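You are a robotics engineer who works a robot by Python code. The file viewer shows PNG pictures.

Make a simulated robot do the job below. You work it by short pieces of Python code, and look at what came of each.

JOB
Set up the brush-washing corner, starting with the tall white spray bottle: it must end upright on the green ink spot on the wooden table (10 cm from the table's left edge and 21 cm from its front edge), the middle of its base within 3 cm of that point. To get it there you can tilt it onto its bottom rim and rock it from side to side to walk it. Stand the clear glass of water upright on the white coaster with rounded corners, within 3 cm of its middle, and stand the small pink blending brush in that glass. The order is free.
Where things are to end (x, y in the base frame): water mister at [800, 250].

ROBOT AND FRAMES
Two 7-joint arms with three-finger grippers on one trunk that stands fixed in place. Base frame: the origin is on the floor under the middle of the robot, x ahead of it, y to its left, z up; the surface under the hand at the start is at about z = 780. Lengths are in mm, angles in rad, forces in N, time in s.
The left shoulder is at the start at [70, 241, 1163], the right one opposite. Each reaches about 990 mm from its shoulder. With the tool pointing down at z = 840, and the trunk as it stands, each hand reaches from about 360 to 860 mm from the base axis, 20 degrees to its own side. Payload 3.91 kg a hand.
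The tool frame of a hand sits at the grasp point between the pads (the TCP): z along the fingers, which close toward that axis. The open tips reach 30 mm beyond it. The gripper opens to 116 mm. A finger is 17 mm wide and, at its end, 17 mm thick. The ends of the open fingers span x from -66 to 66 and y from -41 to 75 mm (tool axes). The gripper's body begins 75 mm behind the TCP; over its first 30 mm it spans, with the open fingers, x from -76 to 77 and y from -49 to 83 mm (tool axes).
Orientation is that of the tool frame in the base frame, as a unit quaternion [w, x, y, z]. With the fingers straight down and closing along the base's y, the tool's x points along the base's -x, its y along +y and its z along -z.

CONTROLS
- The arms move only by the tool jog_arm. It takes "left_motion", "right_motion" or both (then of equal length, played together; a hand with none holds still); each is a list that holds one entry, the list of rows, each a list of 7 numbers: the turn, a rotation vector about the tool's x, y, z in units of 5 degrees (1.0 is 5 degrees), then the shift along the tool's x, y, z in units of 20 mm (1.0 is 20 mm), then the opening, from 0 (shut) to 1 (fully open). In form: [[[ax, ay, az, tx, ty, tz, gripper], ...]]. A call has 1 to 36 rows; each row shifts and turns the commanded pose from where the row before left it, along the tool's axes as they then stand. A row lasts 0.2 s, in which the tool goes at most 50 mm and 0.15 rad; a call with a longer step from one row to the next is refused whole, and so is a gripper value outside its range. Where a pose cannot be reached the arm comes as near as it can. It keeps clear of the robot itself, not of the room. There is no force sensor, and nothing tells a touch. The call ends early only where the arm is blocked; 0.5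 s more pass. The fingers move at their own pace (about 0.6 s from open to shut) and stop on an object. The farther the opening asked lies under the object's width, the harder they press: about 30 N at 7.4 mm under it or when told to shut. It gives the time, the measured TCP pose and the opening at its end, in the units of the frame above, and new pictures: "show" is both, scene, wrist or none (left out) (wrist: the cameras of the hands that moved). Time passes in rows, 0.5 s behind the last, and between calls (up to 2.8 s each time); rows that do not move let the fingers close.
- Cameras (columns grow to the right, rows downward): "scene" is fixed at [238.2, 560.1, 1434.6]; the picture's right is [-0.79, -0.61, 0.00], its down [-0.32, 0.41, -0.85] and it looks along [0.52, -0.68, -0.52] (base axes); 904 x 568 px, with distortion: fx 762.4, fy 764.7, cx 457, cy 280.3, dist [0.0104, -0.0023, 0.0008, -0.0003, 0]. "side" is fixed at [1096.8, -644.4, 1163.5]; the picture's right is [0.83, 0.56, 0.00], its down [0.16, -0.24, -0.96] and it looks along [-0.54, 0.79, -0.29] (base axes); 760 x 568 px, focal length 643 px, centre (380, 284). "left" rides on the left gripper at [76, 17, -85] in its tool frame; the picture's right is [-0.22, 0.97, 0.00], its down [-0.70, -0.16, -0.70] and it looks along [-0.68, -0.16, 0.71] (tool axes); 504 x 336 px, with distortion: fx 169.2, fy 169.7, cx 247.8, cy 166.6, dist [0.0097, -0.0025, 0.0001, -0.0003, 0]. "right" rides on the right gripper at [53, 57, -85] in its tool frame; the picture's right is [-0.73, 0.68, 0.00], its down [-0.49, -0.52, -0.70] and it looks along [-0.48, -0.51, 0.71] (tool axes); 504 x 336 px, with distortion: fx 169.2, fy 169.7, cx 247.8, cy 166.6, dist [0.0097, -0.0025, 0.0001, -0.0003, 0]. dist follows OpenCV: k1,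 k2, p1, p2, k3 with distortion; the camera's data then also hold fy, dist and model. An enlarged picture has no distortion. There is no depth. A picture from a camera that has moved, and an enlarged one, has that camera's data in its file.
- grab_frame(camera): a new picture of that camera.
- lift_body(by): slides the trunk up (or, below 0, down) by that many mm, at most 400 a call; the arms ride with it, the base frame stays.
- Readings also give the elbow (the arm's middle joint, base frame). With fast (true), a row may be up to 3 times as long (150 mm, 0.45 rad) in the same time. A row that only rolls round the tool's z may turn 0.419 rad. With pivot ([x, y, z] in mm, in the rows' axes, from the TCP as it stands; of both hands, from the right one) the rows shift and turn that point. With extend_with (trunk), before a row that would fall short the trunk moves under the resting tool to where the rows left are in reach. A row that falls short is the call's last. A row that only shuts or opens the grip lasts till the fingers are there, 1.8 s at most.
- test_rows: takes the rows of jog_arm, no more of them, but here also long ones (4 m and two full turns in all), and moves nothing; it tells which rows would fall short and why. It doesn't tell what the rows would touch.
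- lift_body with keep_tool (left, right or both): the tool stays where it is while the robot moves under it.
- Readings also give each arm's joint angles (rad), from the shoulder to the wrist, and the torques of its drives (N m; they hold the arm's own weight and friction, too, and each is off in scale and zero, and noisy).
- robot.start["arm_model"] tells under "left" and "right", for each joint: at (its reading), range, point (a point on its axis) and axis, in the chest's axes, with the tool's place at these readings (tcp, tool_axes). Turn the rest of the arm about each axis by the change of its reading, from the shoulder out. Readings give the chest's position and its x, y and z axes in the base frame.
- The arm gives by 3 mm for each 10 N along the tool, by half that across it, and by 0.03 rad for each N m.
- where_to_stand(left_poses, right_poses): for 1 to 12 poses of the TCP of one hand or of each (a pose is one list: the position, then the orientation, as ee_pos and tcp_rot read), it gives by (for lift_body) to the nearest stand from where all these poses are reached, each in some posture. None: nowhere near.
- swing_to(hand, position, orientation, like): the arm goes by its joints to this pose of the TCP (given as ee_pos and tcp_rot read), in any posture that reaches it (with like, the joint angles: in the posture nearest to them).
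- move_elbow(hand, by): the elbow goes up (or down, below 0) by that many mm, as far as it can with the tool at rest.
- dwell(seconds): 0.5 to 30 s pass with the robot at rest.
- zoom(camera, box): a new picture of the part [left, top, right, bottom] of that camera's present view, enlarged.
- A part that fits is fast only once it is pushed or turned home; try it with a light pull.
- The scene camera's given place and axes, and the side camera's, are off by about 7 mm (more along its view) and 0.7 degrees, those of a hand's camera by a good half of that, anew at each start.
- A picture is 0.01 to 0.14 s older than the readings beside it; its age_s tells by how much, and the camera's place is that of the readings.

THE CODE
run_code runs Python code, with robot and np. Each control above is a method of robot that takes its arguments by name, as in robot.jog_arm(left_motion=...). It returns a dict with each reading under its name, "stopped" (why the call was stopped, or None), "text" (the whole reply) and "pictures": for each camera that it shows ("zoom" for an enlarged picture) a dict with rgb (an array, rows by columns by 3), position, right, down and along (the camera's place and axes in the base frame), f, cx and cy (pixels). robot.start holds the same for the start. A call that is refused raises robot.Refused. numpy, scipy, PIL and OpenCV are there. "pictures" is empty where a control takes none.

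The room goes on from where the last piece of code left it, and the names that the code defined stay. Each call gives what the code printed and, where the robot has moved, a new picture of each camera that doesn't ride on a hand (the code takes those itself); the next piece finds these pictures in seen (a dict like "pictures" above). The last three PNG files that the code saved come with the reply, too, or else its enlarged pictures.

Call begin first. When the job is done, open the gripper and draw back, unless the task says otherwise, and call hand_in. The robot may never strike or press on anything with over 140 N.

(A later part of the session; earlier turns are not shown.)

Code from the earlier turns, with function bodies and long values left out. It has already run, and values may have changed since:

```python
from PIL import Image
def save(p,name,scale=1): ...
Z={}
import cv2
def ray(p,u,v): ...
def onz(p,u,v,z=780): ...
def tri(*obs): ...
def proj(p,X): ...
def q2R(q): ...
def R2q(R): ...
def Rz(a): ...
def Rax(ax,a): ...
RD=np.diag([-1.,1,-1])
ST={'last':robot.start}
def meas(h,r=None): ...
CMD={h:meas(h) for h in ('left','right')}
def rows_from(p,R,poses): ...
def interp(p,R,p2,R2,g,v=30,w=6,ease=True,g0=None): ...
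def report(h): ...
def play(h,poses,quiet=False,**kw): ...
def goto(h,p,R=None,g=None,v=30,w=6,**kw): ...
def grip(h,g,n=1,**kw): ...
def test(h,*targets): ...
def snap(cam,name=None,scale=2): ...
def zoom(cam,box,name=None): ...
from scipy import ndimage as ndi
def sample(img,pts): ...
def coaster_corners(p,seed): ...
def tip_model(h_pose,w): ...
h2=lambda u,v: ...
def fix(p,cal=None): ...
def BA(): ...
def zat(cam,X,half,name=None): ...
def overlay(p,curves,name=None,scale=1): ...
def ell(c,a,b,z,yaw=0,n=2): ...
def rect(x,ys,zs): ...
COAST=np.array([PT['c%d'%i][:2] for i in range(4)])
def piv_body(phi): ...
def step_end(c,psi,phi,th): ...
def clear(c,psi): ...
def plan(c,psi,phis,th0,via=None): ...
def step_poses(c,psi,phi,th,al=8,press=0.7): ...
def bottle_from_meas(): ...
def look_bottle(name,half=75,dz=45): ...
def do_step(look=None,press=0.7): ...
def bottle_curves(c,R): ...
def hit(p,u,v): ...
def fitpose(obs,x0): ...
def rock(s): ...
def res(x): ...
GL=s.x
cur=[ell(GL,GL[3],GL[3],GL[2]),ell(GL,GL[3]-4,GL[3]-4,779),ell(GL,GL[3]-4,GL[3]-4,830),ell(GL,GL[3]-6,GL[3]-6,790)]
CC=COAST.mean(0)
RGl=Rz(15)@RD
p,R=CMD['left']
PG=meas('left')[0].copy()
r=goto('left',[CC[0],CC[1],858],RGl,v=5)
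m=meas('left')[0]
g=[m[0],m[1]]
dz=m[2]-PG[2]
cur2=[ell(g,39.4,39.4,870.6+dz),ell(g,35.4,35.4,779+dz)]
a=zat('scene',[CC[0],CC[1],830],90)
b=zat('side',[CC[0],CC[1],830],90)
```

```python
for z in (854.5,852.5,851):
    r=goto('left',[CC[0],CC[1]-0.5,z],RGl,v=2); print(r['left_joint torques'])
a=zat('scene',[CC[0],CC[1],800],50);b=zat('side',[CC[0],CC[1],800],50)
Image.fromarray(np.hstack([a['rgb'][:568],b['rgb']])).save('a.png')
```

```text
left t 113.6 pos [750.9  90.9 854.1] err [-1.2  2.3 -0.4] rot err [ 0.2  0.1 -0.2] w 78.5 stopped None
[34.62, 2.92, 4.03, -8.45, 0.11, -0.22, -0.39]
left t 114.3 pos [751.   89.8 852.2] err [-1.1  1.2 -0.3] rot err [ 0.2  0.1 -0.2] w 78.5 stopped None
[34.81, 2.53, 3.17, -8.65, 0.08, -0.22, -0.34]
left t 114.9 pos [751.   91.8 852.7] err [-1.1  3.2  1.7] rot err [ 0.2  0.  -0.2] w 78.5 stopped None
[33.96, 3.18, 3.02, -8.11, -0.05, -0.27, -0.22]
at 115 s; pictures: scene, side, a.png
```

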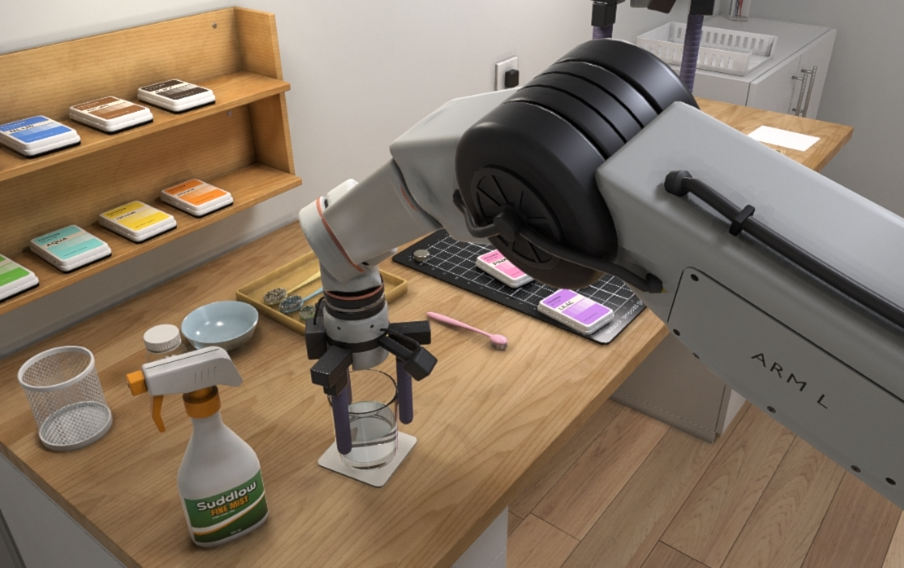

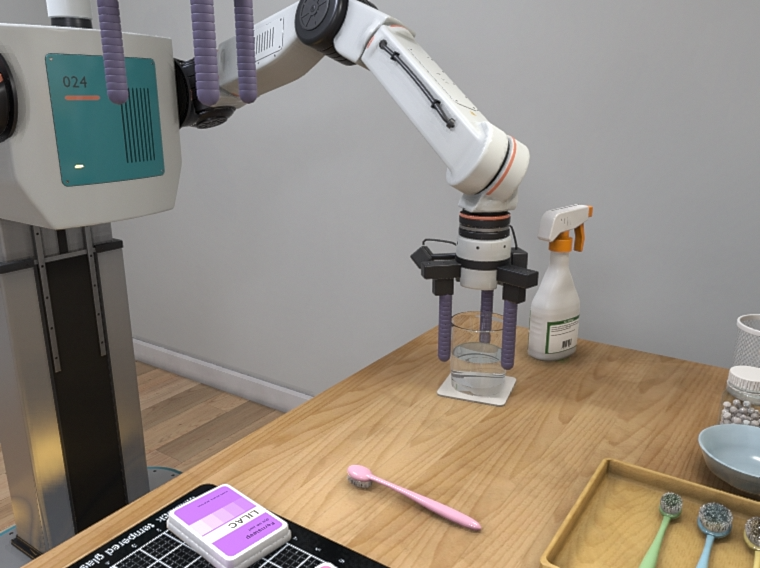

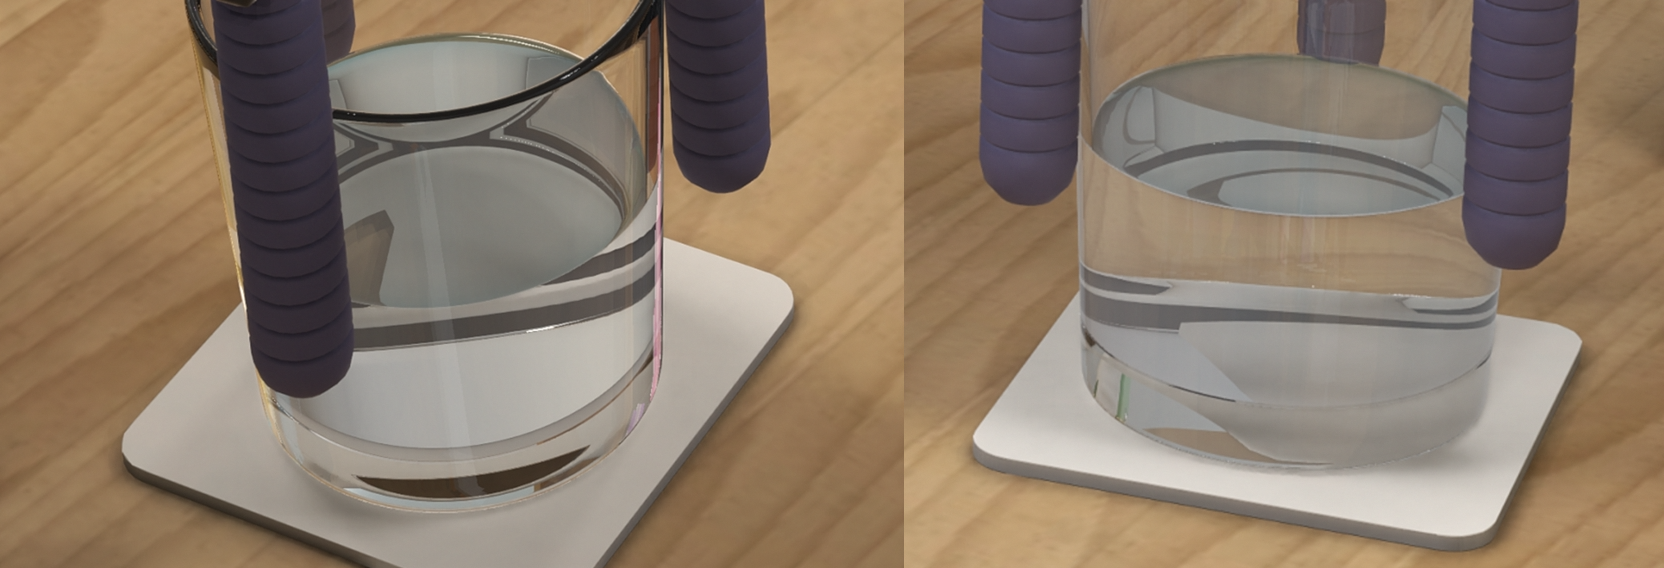

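```python
r=goto('left',[CC[0],CC[1]-0.5,849.5],RGl,v=2); print(r['left_joint torques'])
a=zat('scene',[CC[0],CC[1],800],50);b=zat('side',[CC[0],CC[1],800],50)
Image.fromarray(np.hstack([a['rgb'][:568],b['rgb']])).save('a.png')
```

```text
left t 115.4 pos [751.   91.7 852.6] err [-1.1  3.1  3.1] rot err [ 0.4 -0.1 -0.2] w 78.5 stopped None
[29.28, 2.06, 3.35, -7.03, 0.29, -0.16, -0.36]
at 115 s; pictures: scene, side, a.png
```

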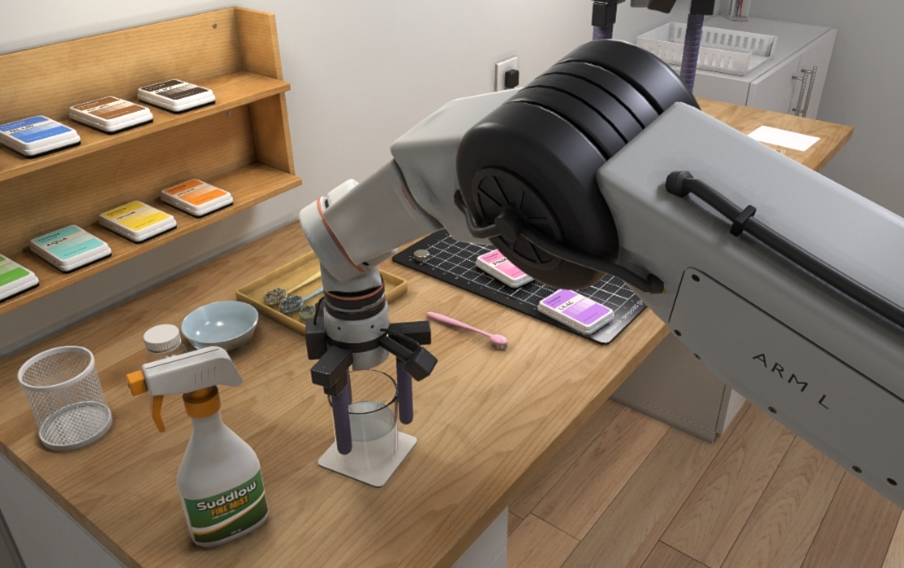

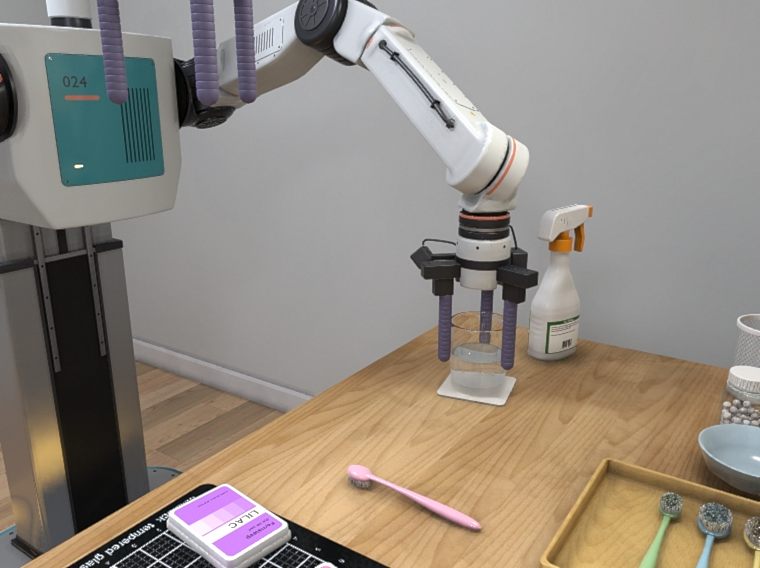

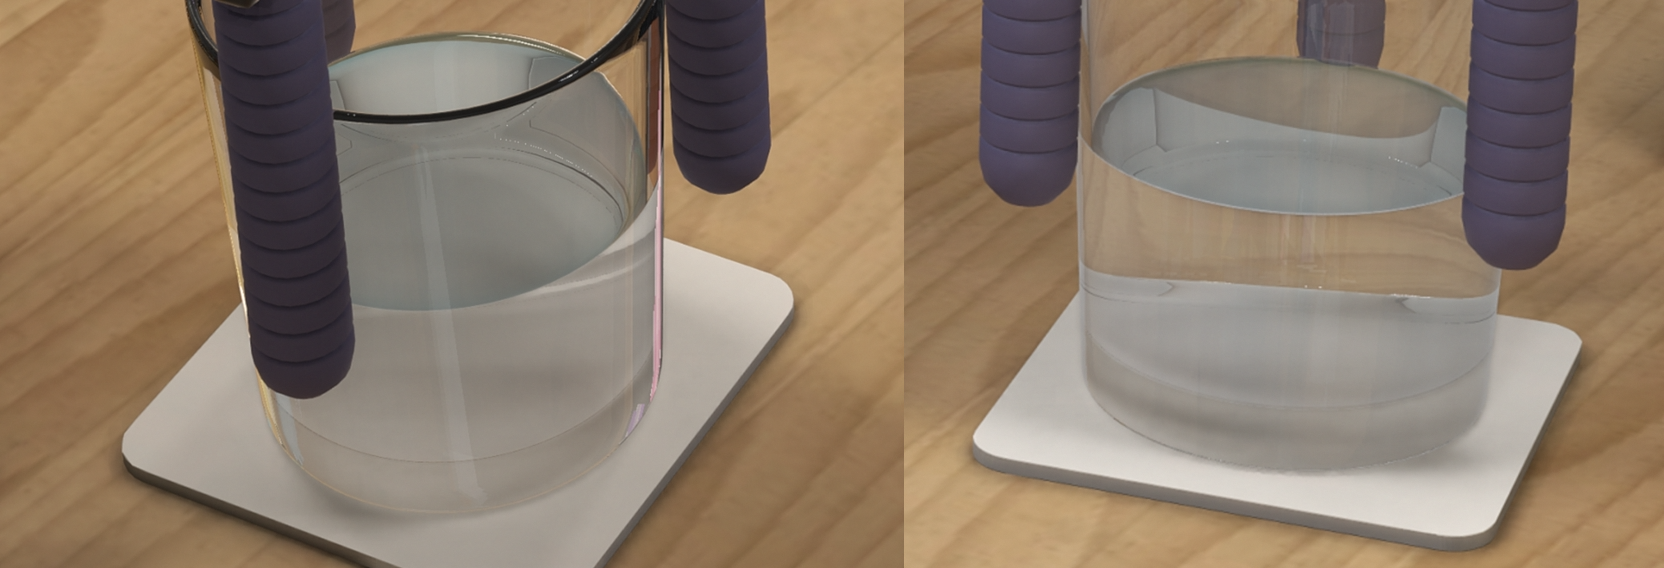

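```python
p=np.array([CC[0],CC[1],851.]);R=RGl
play('left',[(p,R,g) for g in (0.625,0.66,0.70,0.75,0.85,0.95,0.95)])
goto('left',[CC[0],CC[1],940],R,v=18)
Z['gl']=snap('left')
goto('left',[700,40,1080],RD,g=1.0)
goto('left',[600,225,1190],RD)
g=[752,90.5]
cur2=[ell(g,39.4,39.4,874),ell(g,35.4,35.4,782.5),np.c_[np.r_[COAST,COAST[:1]],[782]*5]]
a=zat('scene',[CC[0],CC[1],830],80);b=zat('side',[CC[0],CC[1],830],80)
Image.fromarray(np.hstack([overlay(a,cur2)[:568],overlay(b,cur2)])).save('a.png')
overlay(Z['gl'],cur2,'b.png',2)
for x in (820,830,840,850):
  for t in (0,4,8):
    R=Rax([0,1,0],-t)@RD
    print(x,t,robot.where_to_stand(right_poses=[[x,-187,808]+R2q(R),[x,-187,860]+R2q(R)])['text'])
```

```text
left t 117.5 pos [751.7  88.5 851.7] err [-0.4 -0.6  0.7] rot err [ 0.2  0.  -0.1] w 110.2 stopped None
left t 119.5 pos [749.3  89.9 941.1] err [-2.8  0.8  1.1] rot err [ 0.2  0.  -0.1] w 110.2 stopped None
left t 121.5 pos [ 699.    41.5 1079.7] err [-1.   1.5 -0.3] rot err [-0.1  0.1  0. ] w 116.1 stopped None
left t 124.3 pos [ 598.9  227.6 1190.9] err [-1.1  2.6  0.9] rot err [0.1 0.2 0. ] w 116.1 stopped None
820 0 by: None
820 4 by: None
820 8 by: -100.0
830 0 by: None
830 4 by: None
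830 8 by: None
840 0 by: None
840 4 by: None
840 8 by: None
850 0 by: None
850 4 by: None
850 8 by: None
at 124 s; pictures: scene, side, a.png, b.png
```

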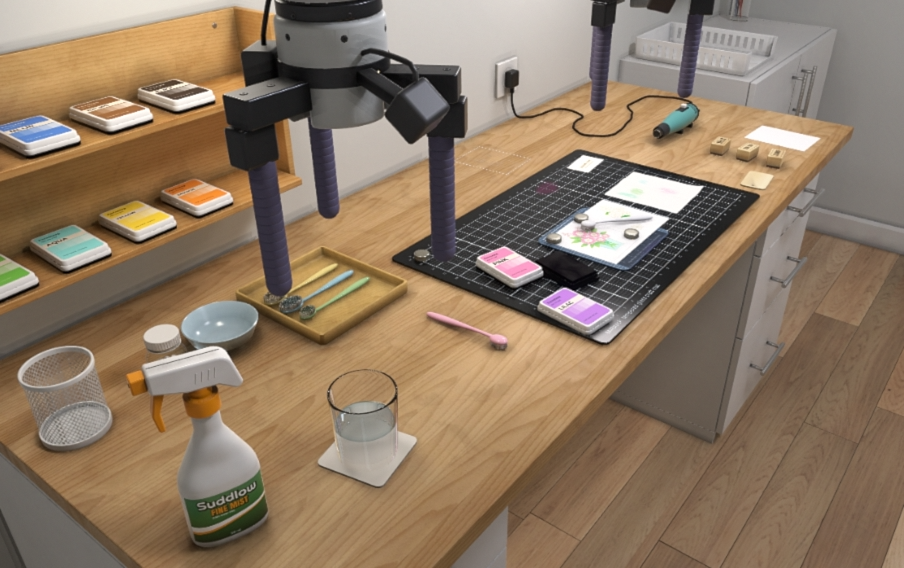

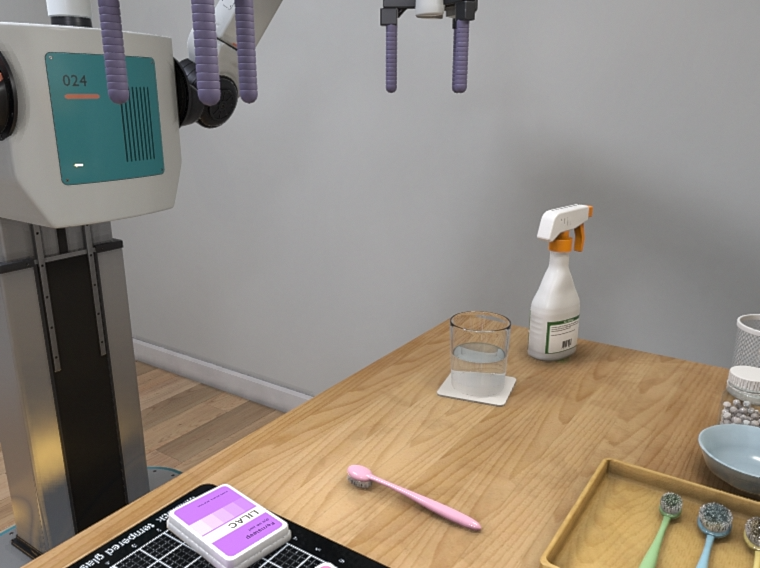

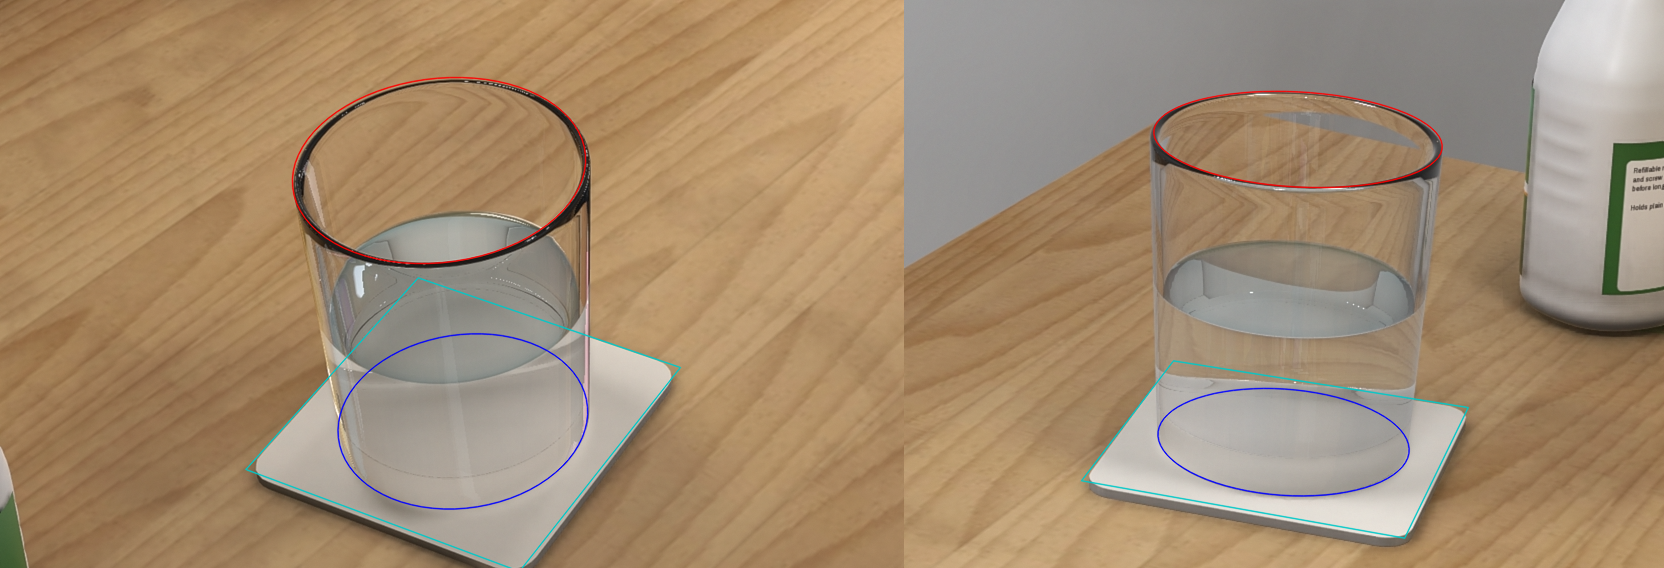

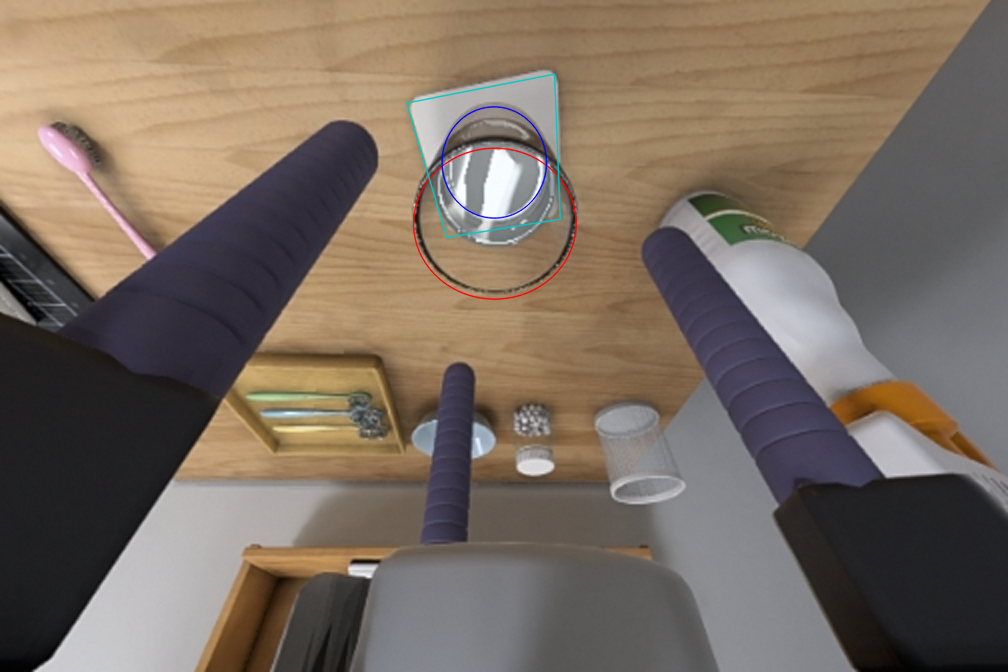

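```python
CMD['right']=meas('right')
for x in (790,810,825,840):
  for t in (0,6,12):
    R=Rax([0,1,0],-t)@RD
    print(x,t,end=' '); test('right',([x-20,-187,900],R),([x,-187,808],R))
for x in (780,795,810):
    print(x,robot.where_to_stand(right_poses=[[x,-187,808]+R2q(RD)])['text'])
Z['b1']=zat('scene',[815,-181,786],50);Z['b2']=zat('side',[815,-181,786],50)
Image.fromarray(np.hstack([Z['b1']['rgb'][:568],Z['b2']['rgb']])).save('a.png')
```

```text
790 0 every row is in reach
790 6 every row is in reach
790 12 every row is in reach
810 0 every row is in reach
810 6 every row is in reach
810 12 every row is in reach
825 0 right hand would fall short: row 2 (row 2: the arm is stretched; short by 9.0 mm and 0.0 rad; the last pose is in reach with the trunk moved by -50.0 mm; with extend_with the robot looks for a place from which the rows are in reach)
825 6 every row is in reach
825 12 every row is in reach
840 0 right hand would fall short: row 2 (row 2: the arm is stretched; short by 50.0 mm and 0.0 rad; no clear posture reaches the last pose from here; it does with the tool turned by [0.367, -0.367, 0.0] rad about the base axes; with extend_with the robot looks for a place from which the rows are in reach)
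840 6 every row is in reach
840 12 every row is in reach
780 by: -100.0
795 by: None
810 by: None
at 124 s; pictures: scene, side, a.png
```

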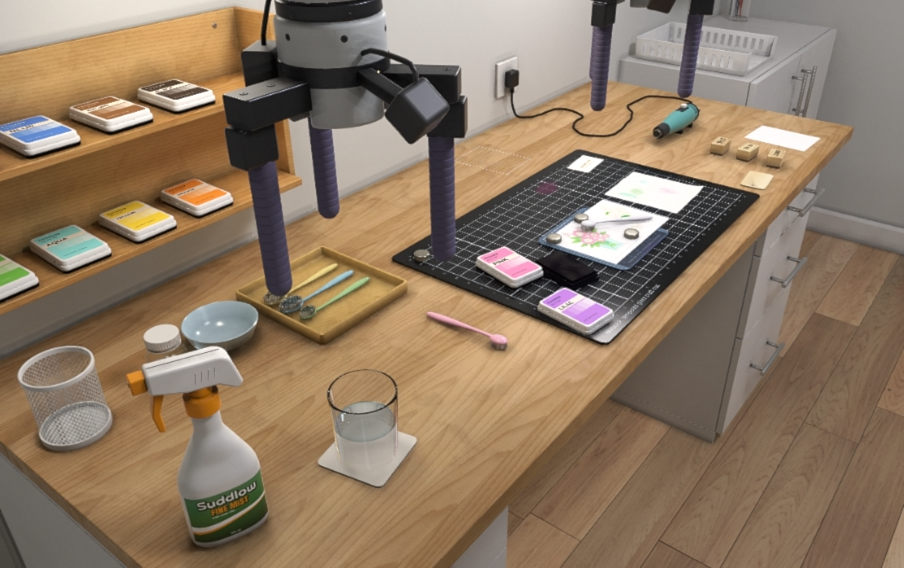

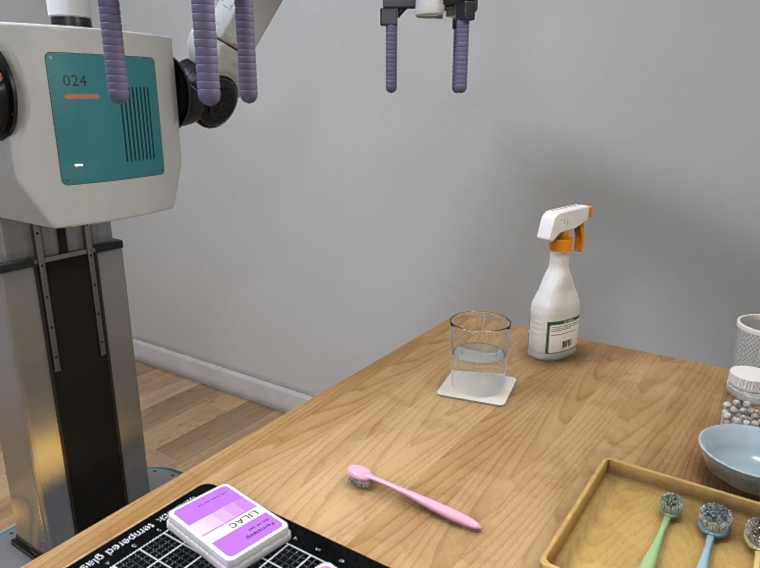

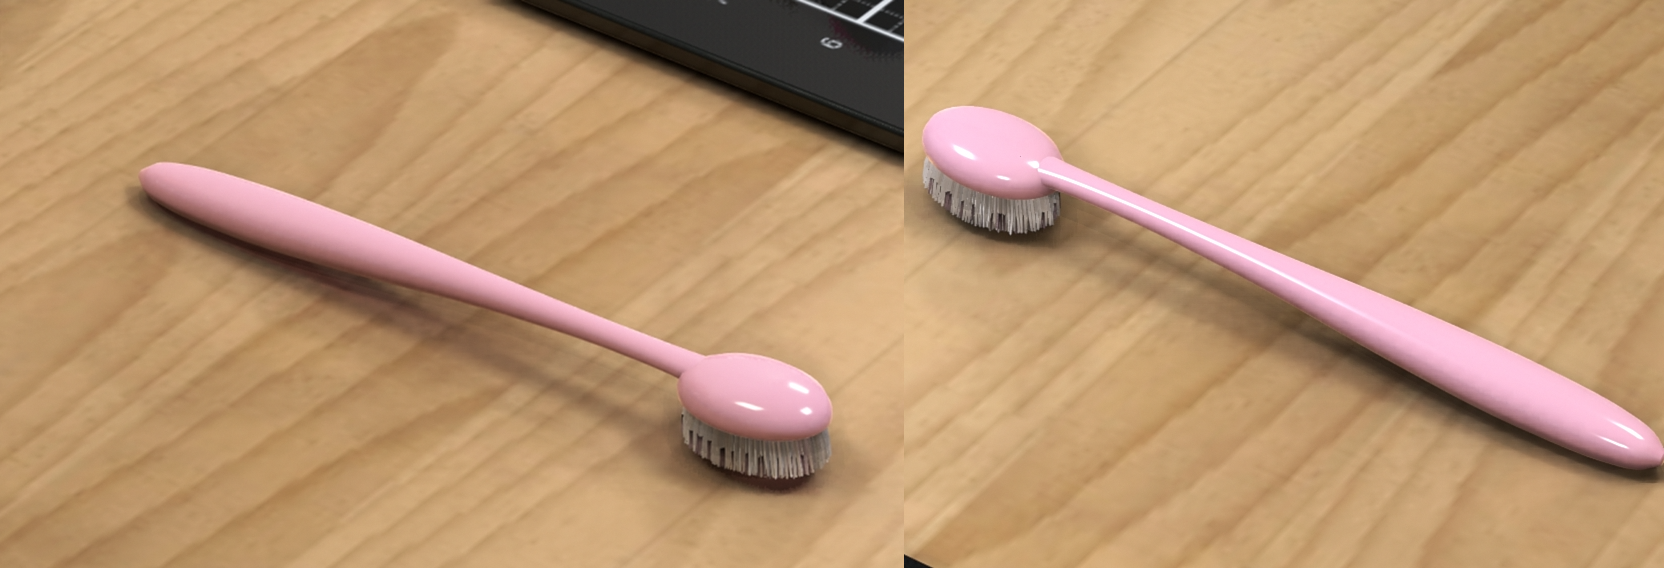

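```python
def pinkmask(p):
    im=np.asarray(p['rgb']).astype(int); m=(im[...,2]-im[...,1]>3)&(im[...,0]-im[...,1]>15)|((im.min(2)>215))
    m=ndi.binary_fill_holes(ndi.binary_closing(m,iterations=2)); m=ndi.binary_opening(m,iterations=2)
    lab,n=ndi.label(m); return lab==1+np.argmax(ndi.sum(m,lab,range(1,n+1)))
def brush_line(pa,pb,xs,y0=-181,z0=787):
    D=[]
    for p in (pa,pb):
        m=pinkmask(p); D.append((fix(p),ndi.distance_transform_edt(m)))
    out=[]
    for x in xs:
        Y,Zz=np.meshgrid(np.arange(y0-12,y0+12,.25),np.arange(z0-12,z0+12,.25)); P=np.c_[np.full(Y.size,x),Y.ravel(),Zz.ravel()]
        rs=[]
        for q,dt in D:
            uv=proj(q,P); rs.append(ndi.map_coordinates(dt,[uv[:,1],uv[:,0]],order=1)*((P-q['position'])@q['along'])/q['f'])
        k=np.argmax(rs[0]+rs[1]); out.append([*P[k],rs[0][k],rs[1][k]])
    return np.array(out)
BL=brush_line(Z['b1'],Z['b2'],np.arange(745,886,10.)); print(BL)
print(tri((fix(Z['b1']),139,178),(fix(Z['b2']),760,455)), tri((fix(Z['b1']),831,412),(fix(Z['b2']),19,130)))
```

```text
[[ 745.  -182.8  791.2    5.     5.8]
 [ 755.  -181.5  790.8    5.5    6.7]
 [ 765.  -191.2  798.8    0.     6. ]
 [ 775.  -181.5  790.8    1.6    2.2]
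 [ 785.  -181.8  790.5    1.5    2.2]
 [ 795.  -181.8  790.     1.6    2.4]
 [ 805.  -181.8  789.2    1.9    2.7]
 [ 815.  -181.8  788.5    2.2    3.2]
 [ 825.  -182.   787.8    2.7    3.7]
 [ 835.  -182.   787.     3.     4.3]
 [ 845.  -182.   786.     3.3    4.7]
 [ 855.  -182.   785.2    3.5    4.9]
 [ 865.  -181.8  784.5    3.4    4.6]
 [ 875.  -181.8  783.5    3.1    4.2]
 [ 885.  -192.5  792.     0.     3.5]]
(array([ 886.3, -179.9,  781.3]), [0.1, 0.1]) (array([ 738.3, -184.2,  791.3]), [0.1, 0.1])
at 124 s; pictures: none, as the robot has not moved
```

```python
r=robot.lift_body(by=-70); ST['last']=r; print(r['text'])
for h in('left','right'): CMD[h]=meas(h)
goto('right',[760,-186,930],RD,g=0.3)
r=goto('right',[803,-185.5,835],RD,v=20); print(r['right_joint angles'],r['right_elbow'],r['chest position'])
def look_tips(h,X,half,name,extra=[]):
    T=tip_model(meas(h),ST['last'][h+'_gripper_width']); ims=[]
    for cam in('scene','side'):
        z=zat(cam,X,half); im=overlay(z,extra); q=fix(z)
        for t in T:
            u,v=proj(q,t)[0]; rr=q['f']*8.5/((t-q['position'])@q['along']); cv2.circle(im,(int(u),int(v)),int(rr),(0,255,0),1,cv2.LINE_AA)
        ims.append(im[:568]); Z['last'+cam]=z
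    Image.fromarray(np.hstack(ims)).save(name)
look_tips('right',[805,-183,800],50,'a.png')
snap('right','b.png');
```

```text
t: 125.7
left_ee_pos: [598.5, 226.8, 1122.6]
left_tcp_rot: [-0.002, 0.0, 1.0, 0.002]
left_gripper_width: 116.1
left_joint angles: [2.751, 0.361, 0.41, 1.569, -0.002, -1.614, 0.874]
left_joint torques: [19.51, -1.82, 5.77, -8.16, 0.0, -0.23, -0.41]
left_elbow: [230.1, 357.3, 1404.8]
right_ee_pos: [628.6, -251.4, 1111.1]
right_tcp_rot: [-0.002, 0.0, 1.0, 0.0]
right_gripper_width: 115.7
right_joint angles: [2.751, 0.049, 0.026, 1.477, 0.382, -1.511, 0.463]
right_joint torques: [29.9, -1.62, 0.74, -9.63, -0.12, -0.03, -0.17]
right_elbow: [241.6, -258.1, 1424.2]
trunk travel left (down, up): [-630.0, 210.0]
chest position: [3.2, 0.3, 1092.7]
chest axes: [[1.0, 0.0, -0.0037], [0.0, 1.0, -0.0002], [0.0037, 0.0002, 1.0]]
right t 129.1 pos [ 758.9 -186.5  929.8] err [-1.1 -0.5 -0.2] rot err [-0.2 -0.1  0. ] w 35.1 stopped None
right t 131.2 pos [ 802.7 -186.6  837.7] err [-0.3 -1.1  2.7] rot err [-0.2 -0.1 -0.1] w 35.1 stopped None
[1.923, -0.059, 0.052, 0.759, 0.353, -1.368, 0.476] [430.8, -216.3, 1190.7] [6.7, 0.2, 1093.2]
at 131 s; pictures: scene, side, a.png, b.png
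```

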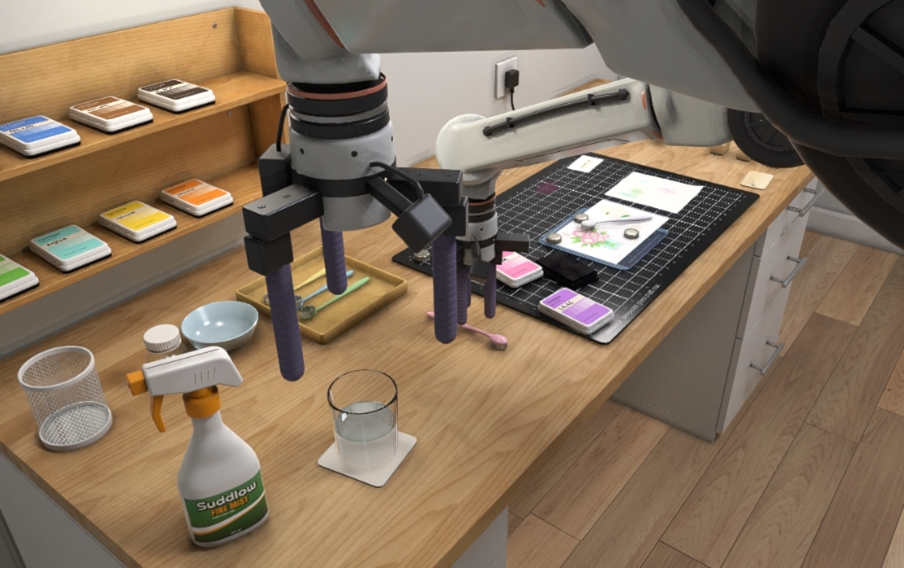

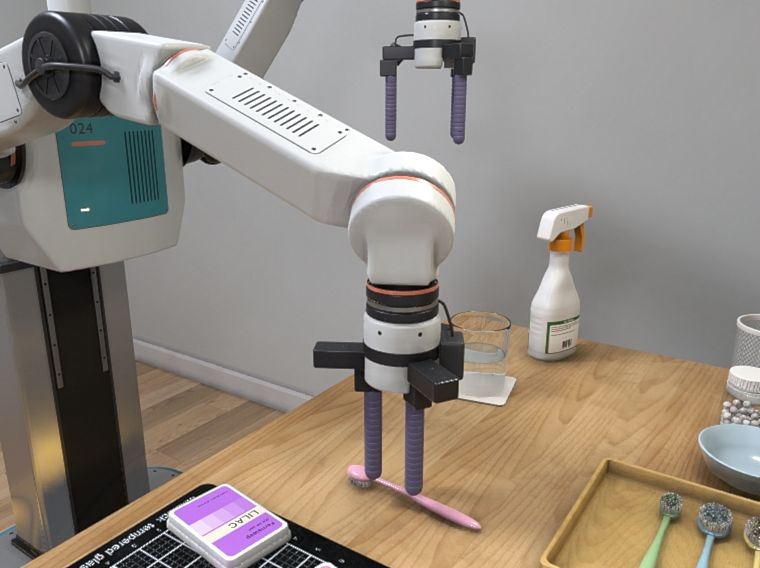

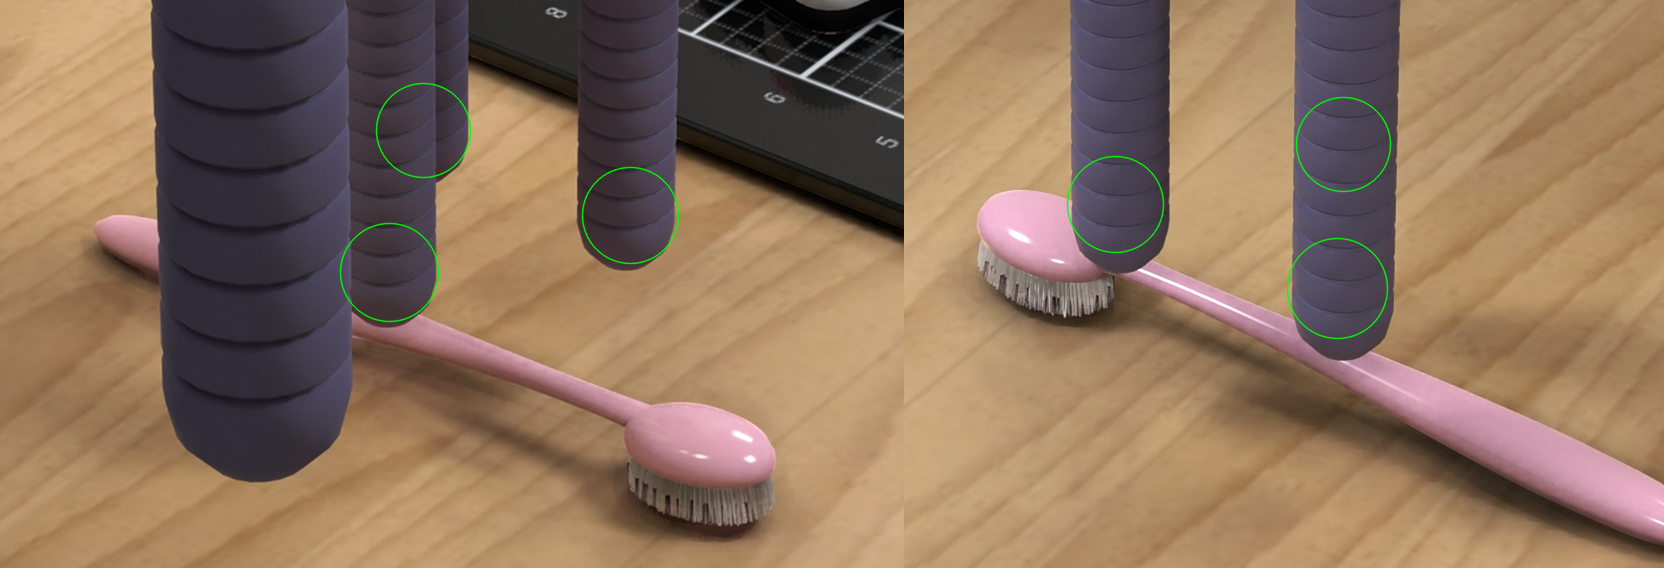

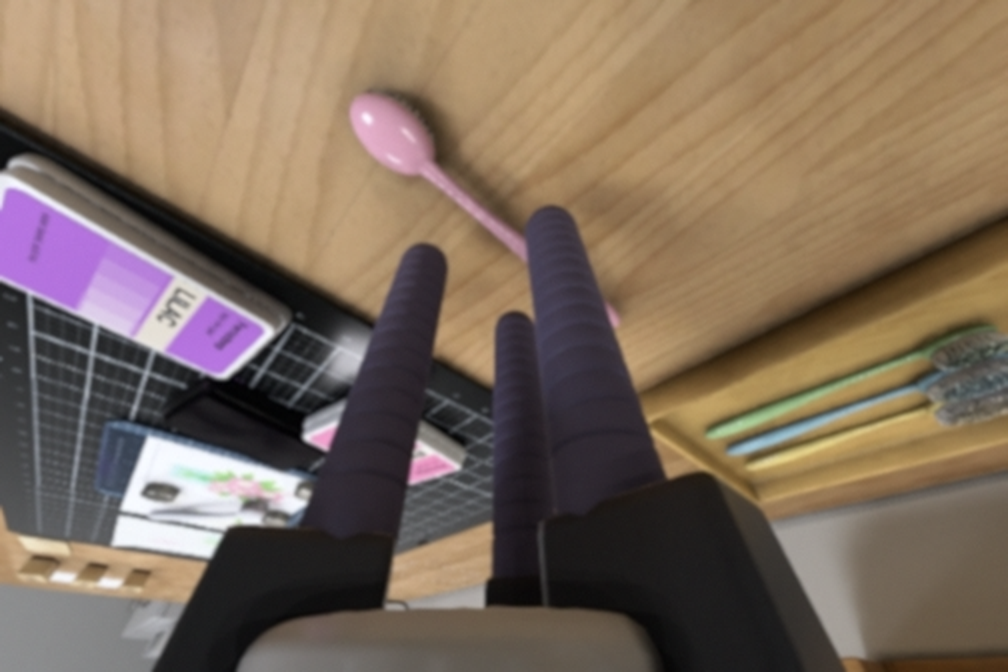

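```python
print(tri((fix(Z['lastscene']),626,222),(fix(Z['lastside']),216,224)), tip_model(CMD['right'],35.1)[2])
goto('left',[560,260,1190],RD)
r=goto('right',[804,-185.2,818],RD,v=8); print(r['right_joint torques'])
r=goto('right',[804,-185.2,811.5],RD,v=3); print(r['right_joint torques'])
look_tips('right',[805,-183,795],45,'a.png')
```

```text
(array([ 781.9, -200.9,  813.6]), [0.0, 0.0]) [ 780.4 -198.5  813.5]
left t 133.3 pos [ 561.6  259.5 1186.2] err [ 1.6 -0.5 -3.8] rot err [ 0.   0.1 -0. ] w 116.1 stopped None
right t 134.4 pos [ 804.4 -185.4  818.8] err [ 0.4 -0.2  0.8] rot err [-0.2 -0.  -0. ] w 35.1 stopped None
[47.62, 1.65, 0.23, -9.58, -0.01, -0.02, -0.13]
right t 135.4 pos [ 803.4 -185.2  813.6] err [-0.6  0.   2.1] rot err [-0.2 -0.  -0. ] w 35.1 stopped None
[47.62, 1.43, 0.19, -9.56, -0.09, -0.03, -0.17]
at 135 s; pictures: scene, side, a.png
```

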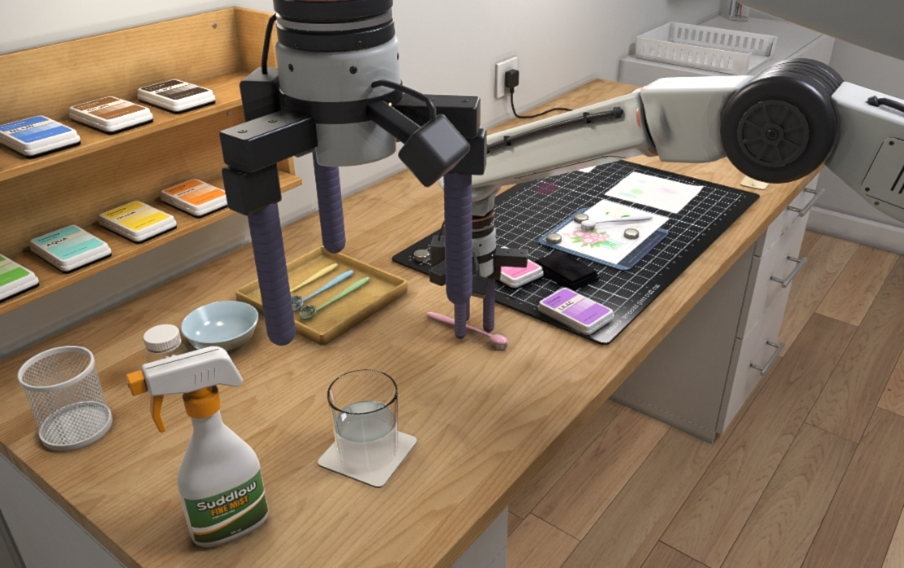

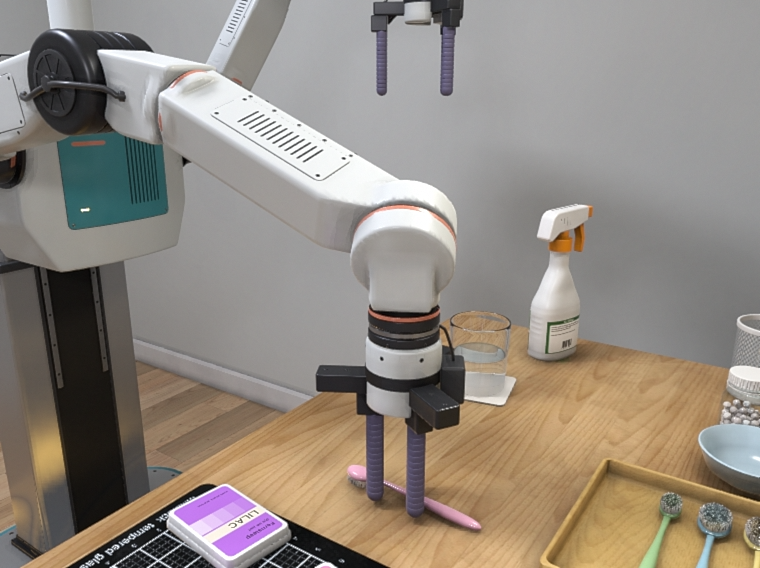

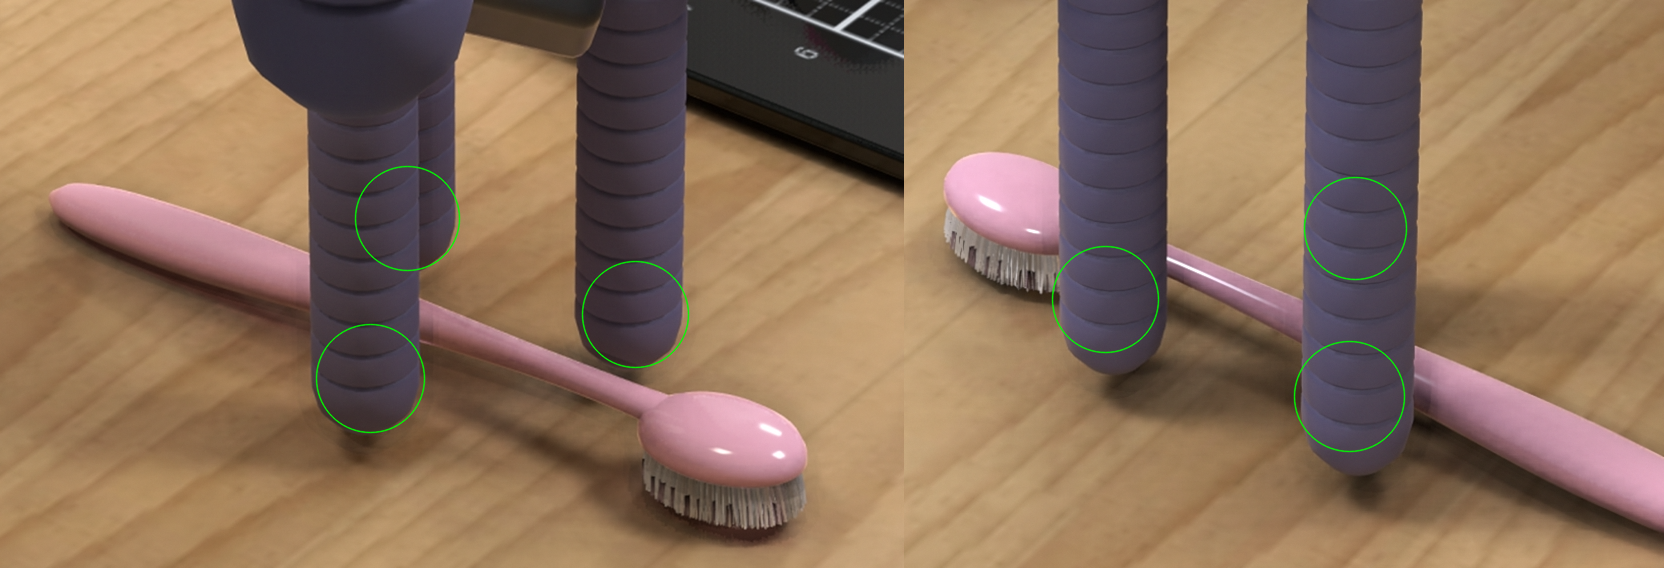

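```python
X,_=tri((fix(Z['lastscene']),629,313),(fix(Z['lastside']),209,320)); off=X-tip_model(CMD['right'],35.1)[2]; print(X,off)
tgt=np.array([805,-185.5,810.0])-off
r=goto('right',tgt,RD,v=2); print(tgt,r['right_joint torques'])
r=play('right',[(tgt,RD,g) for g in (0.24,0.19,0.15,0.11,0.07,0.07,0.07)]); print(r['right_joint torques'])
look_tips('right',[805,-183,795],45,'a.png')
```

```text
[ 783.4 -200.2  790.4] [ 2.  -1.9  0.4]
right t 136.0 pos [ 805.3 -184.6  811.3] err [ 2.3 -1.   1.7] rot err [-0.2 -0.1 -0.1] w 35.1 stopped None
[ 803.  -183.6  809.6] [47.48, 0.5, 0.24, -9.47, -0.11, -0.04, -0.07]
right t 138.4 pos [ 805.2 -184.4  811.1] err [ 2.2 -0.8  1.5] rot err [-0.1 -0.2 -0.1] w 13.1 stopped None
[46.78, 0.44, 0.5, -8.97, 0.04, -0.14, -0.13]
at 138 s; pictures: scene, side, a.png
```

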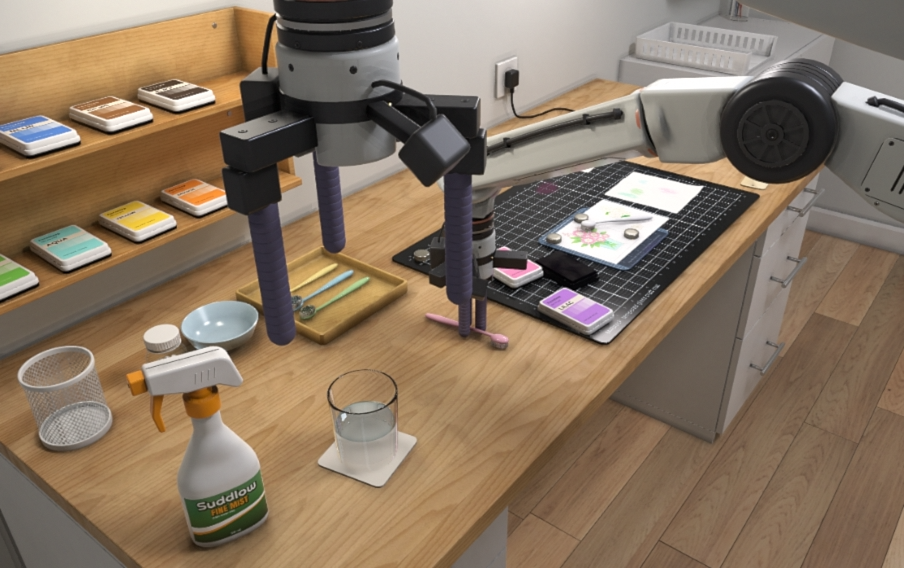

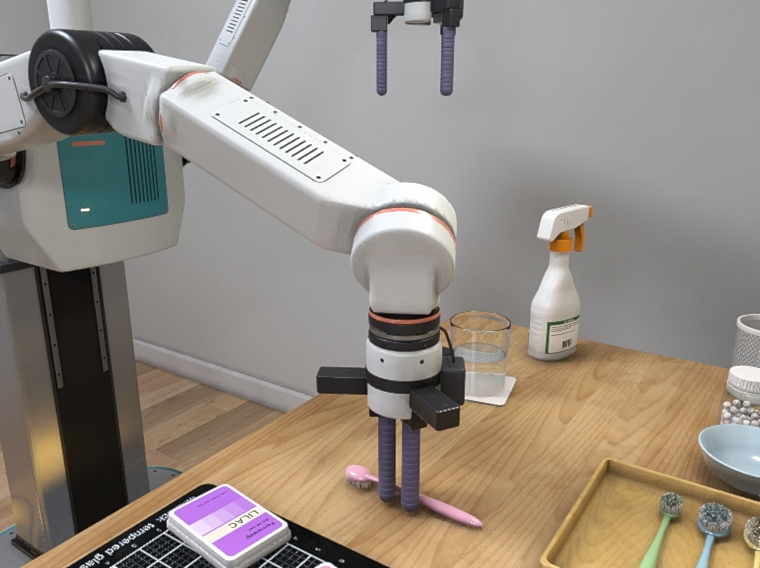

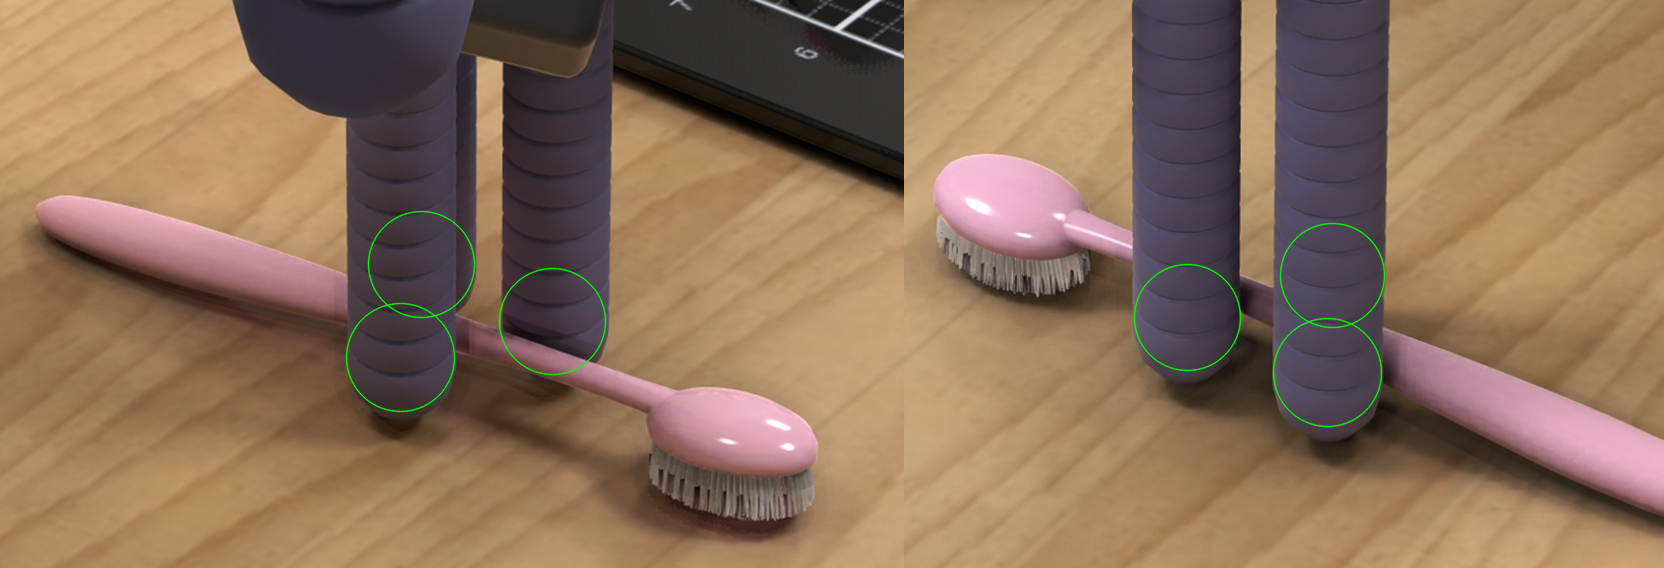

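```python
goto('right',tgt+[0,0,12],RD,v=5)
look_tips('right',[805,-183,803],45,'a.png')
t2=tgt+[-90,25,0]
goto('right',t2+[0,0,12],RD,v=20)
goto('right',t2+[0,0,3],RD,v=4)
look_tips('right',[720,-158,795],55,'b.png')
```

```text
right t 139.6 pos [ 802.3 -184.4  822.6] err [-0.7 -0.8  1. ] rot err [-0.1 -0.1 -0.1] w 13.1 stopped None
right t 141.6 pos [ 712.3 -159.4  821.4] err [-0.7 -0.8 -0.2] rot err [-0.1 -0.1  0. ] w 13.1 stopped None
right t 142.7 pos [ 711.6 -157.7  813.3] err [-1.4  0.9  0.7] rot err [-0.1 -0.1 -0.1] w 13.1 stopped None
at 143 s; pictures: scene, side, a.png, b.png
```

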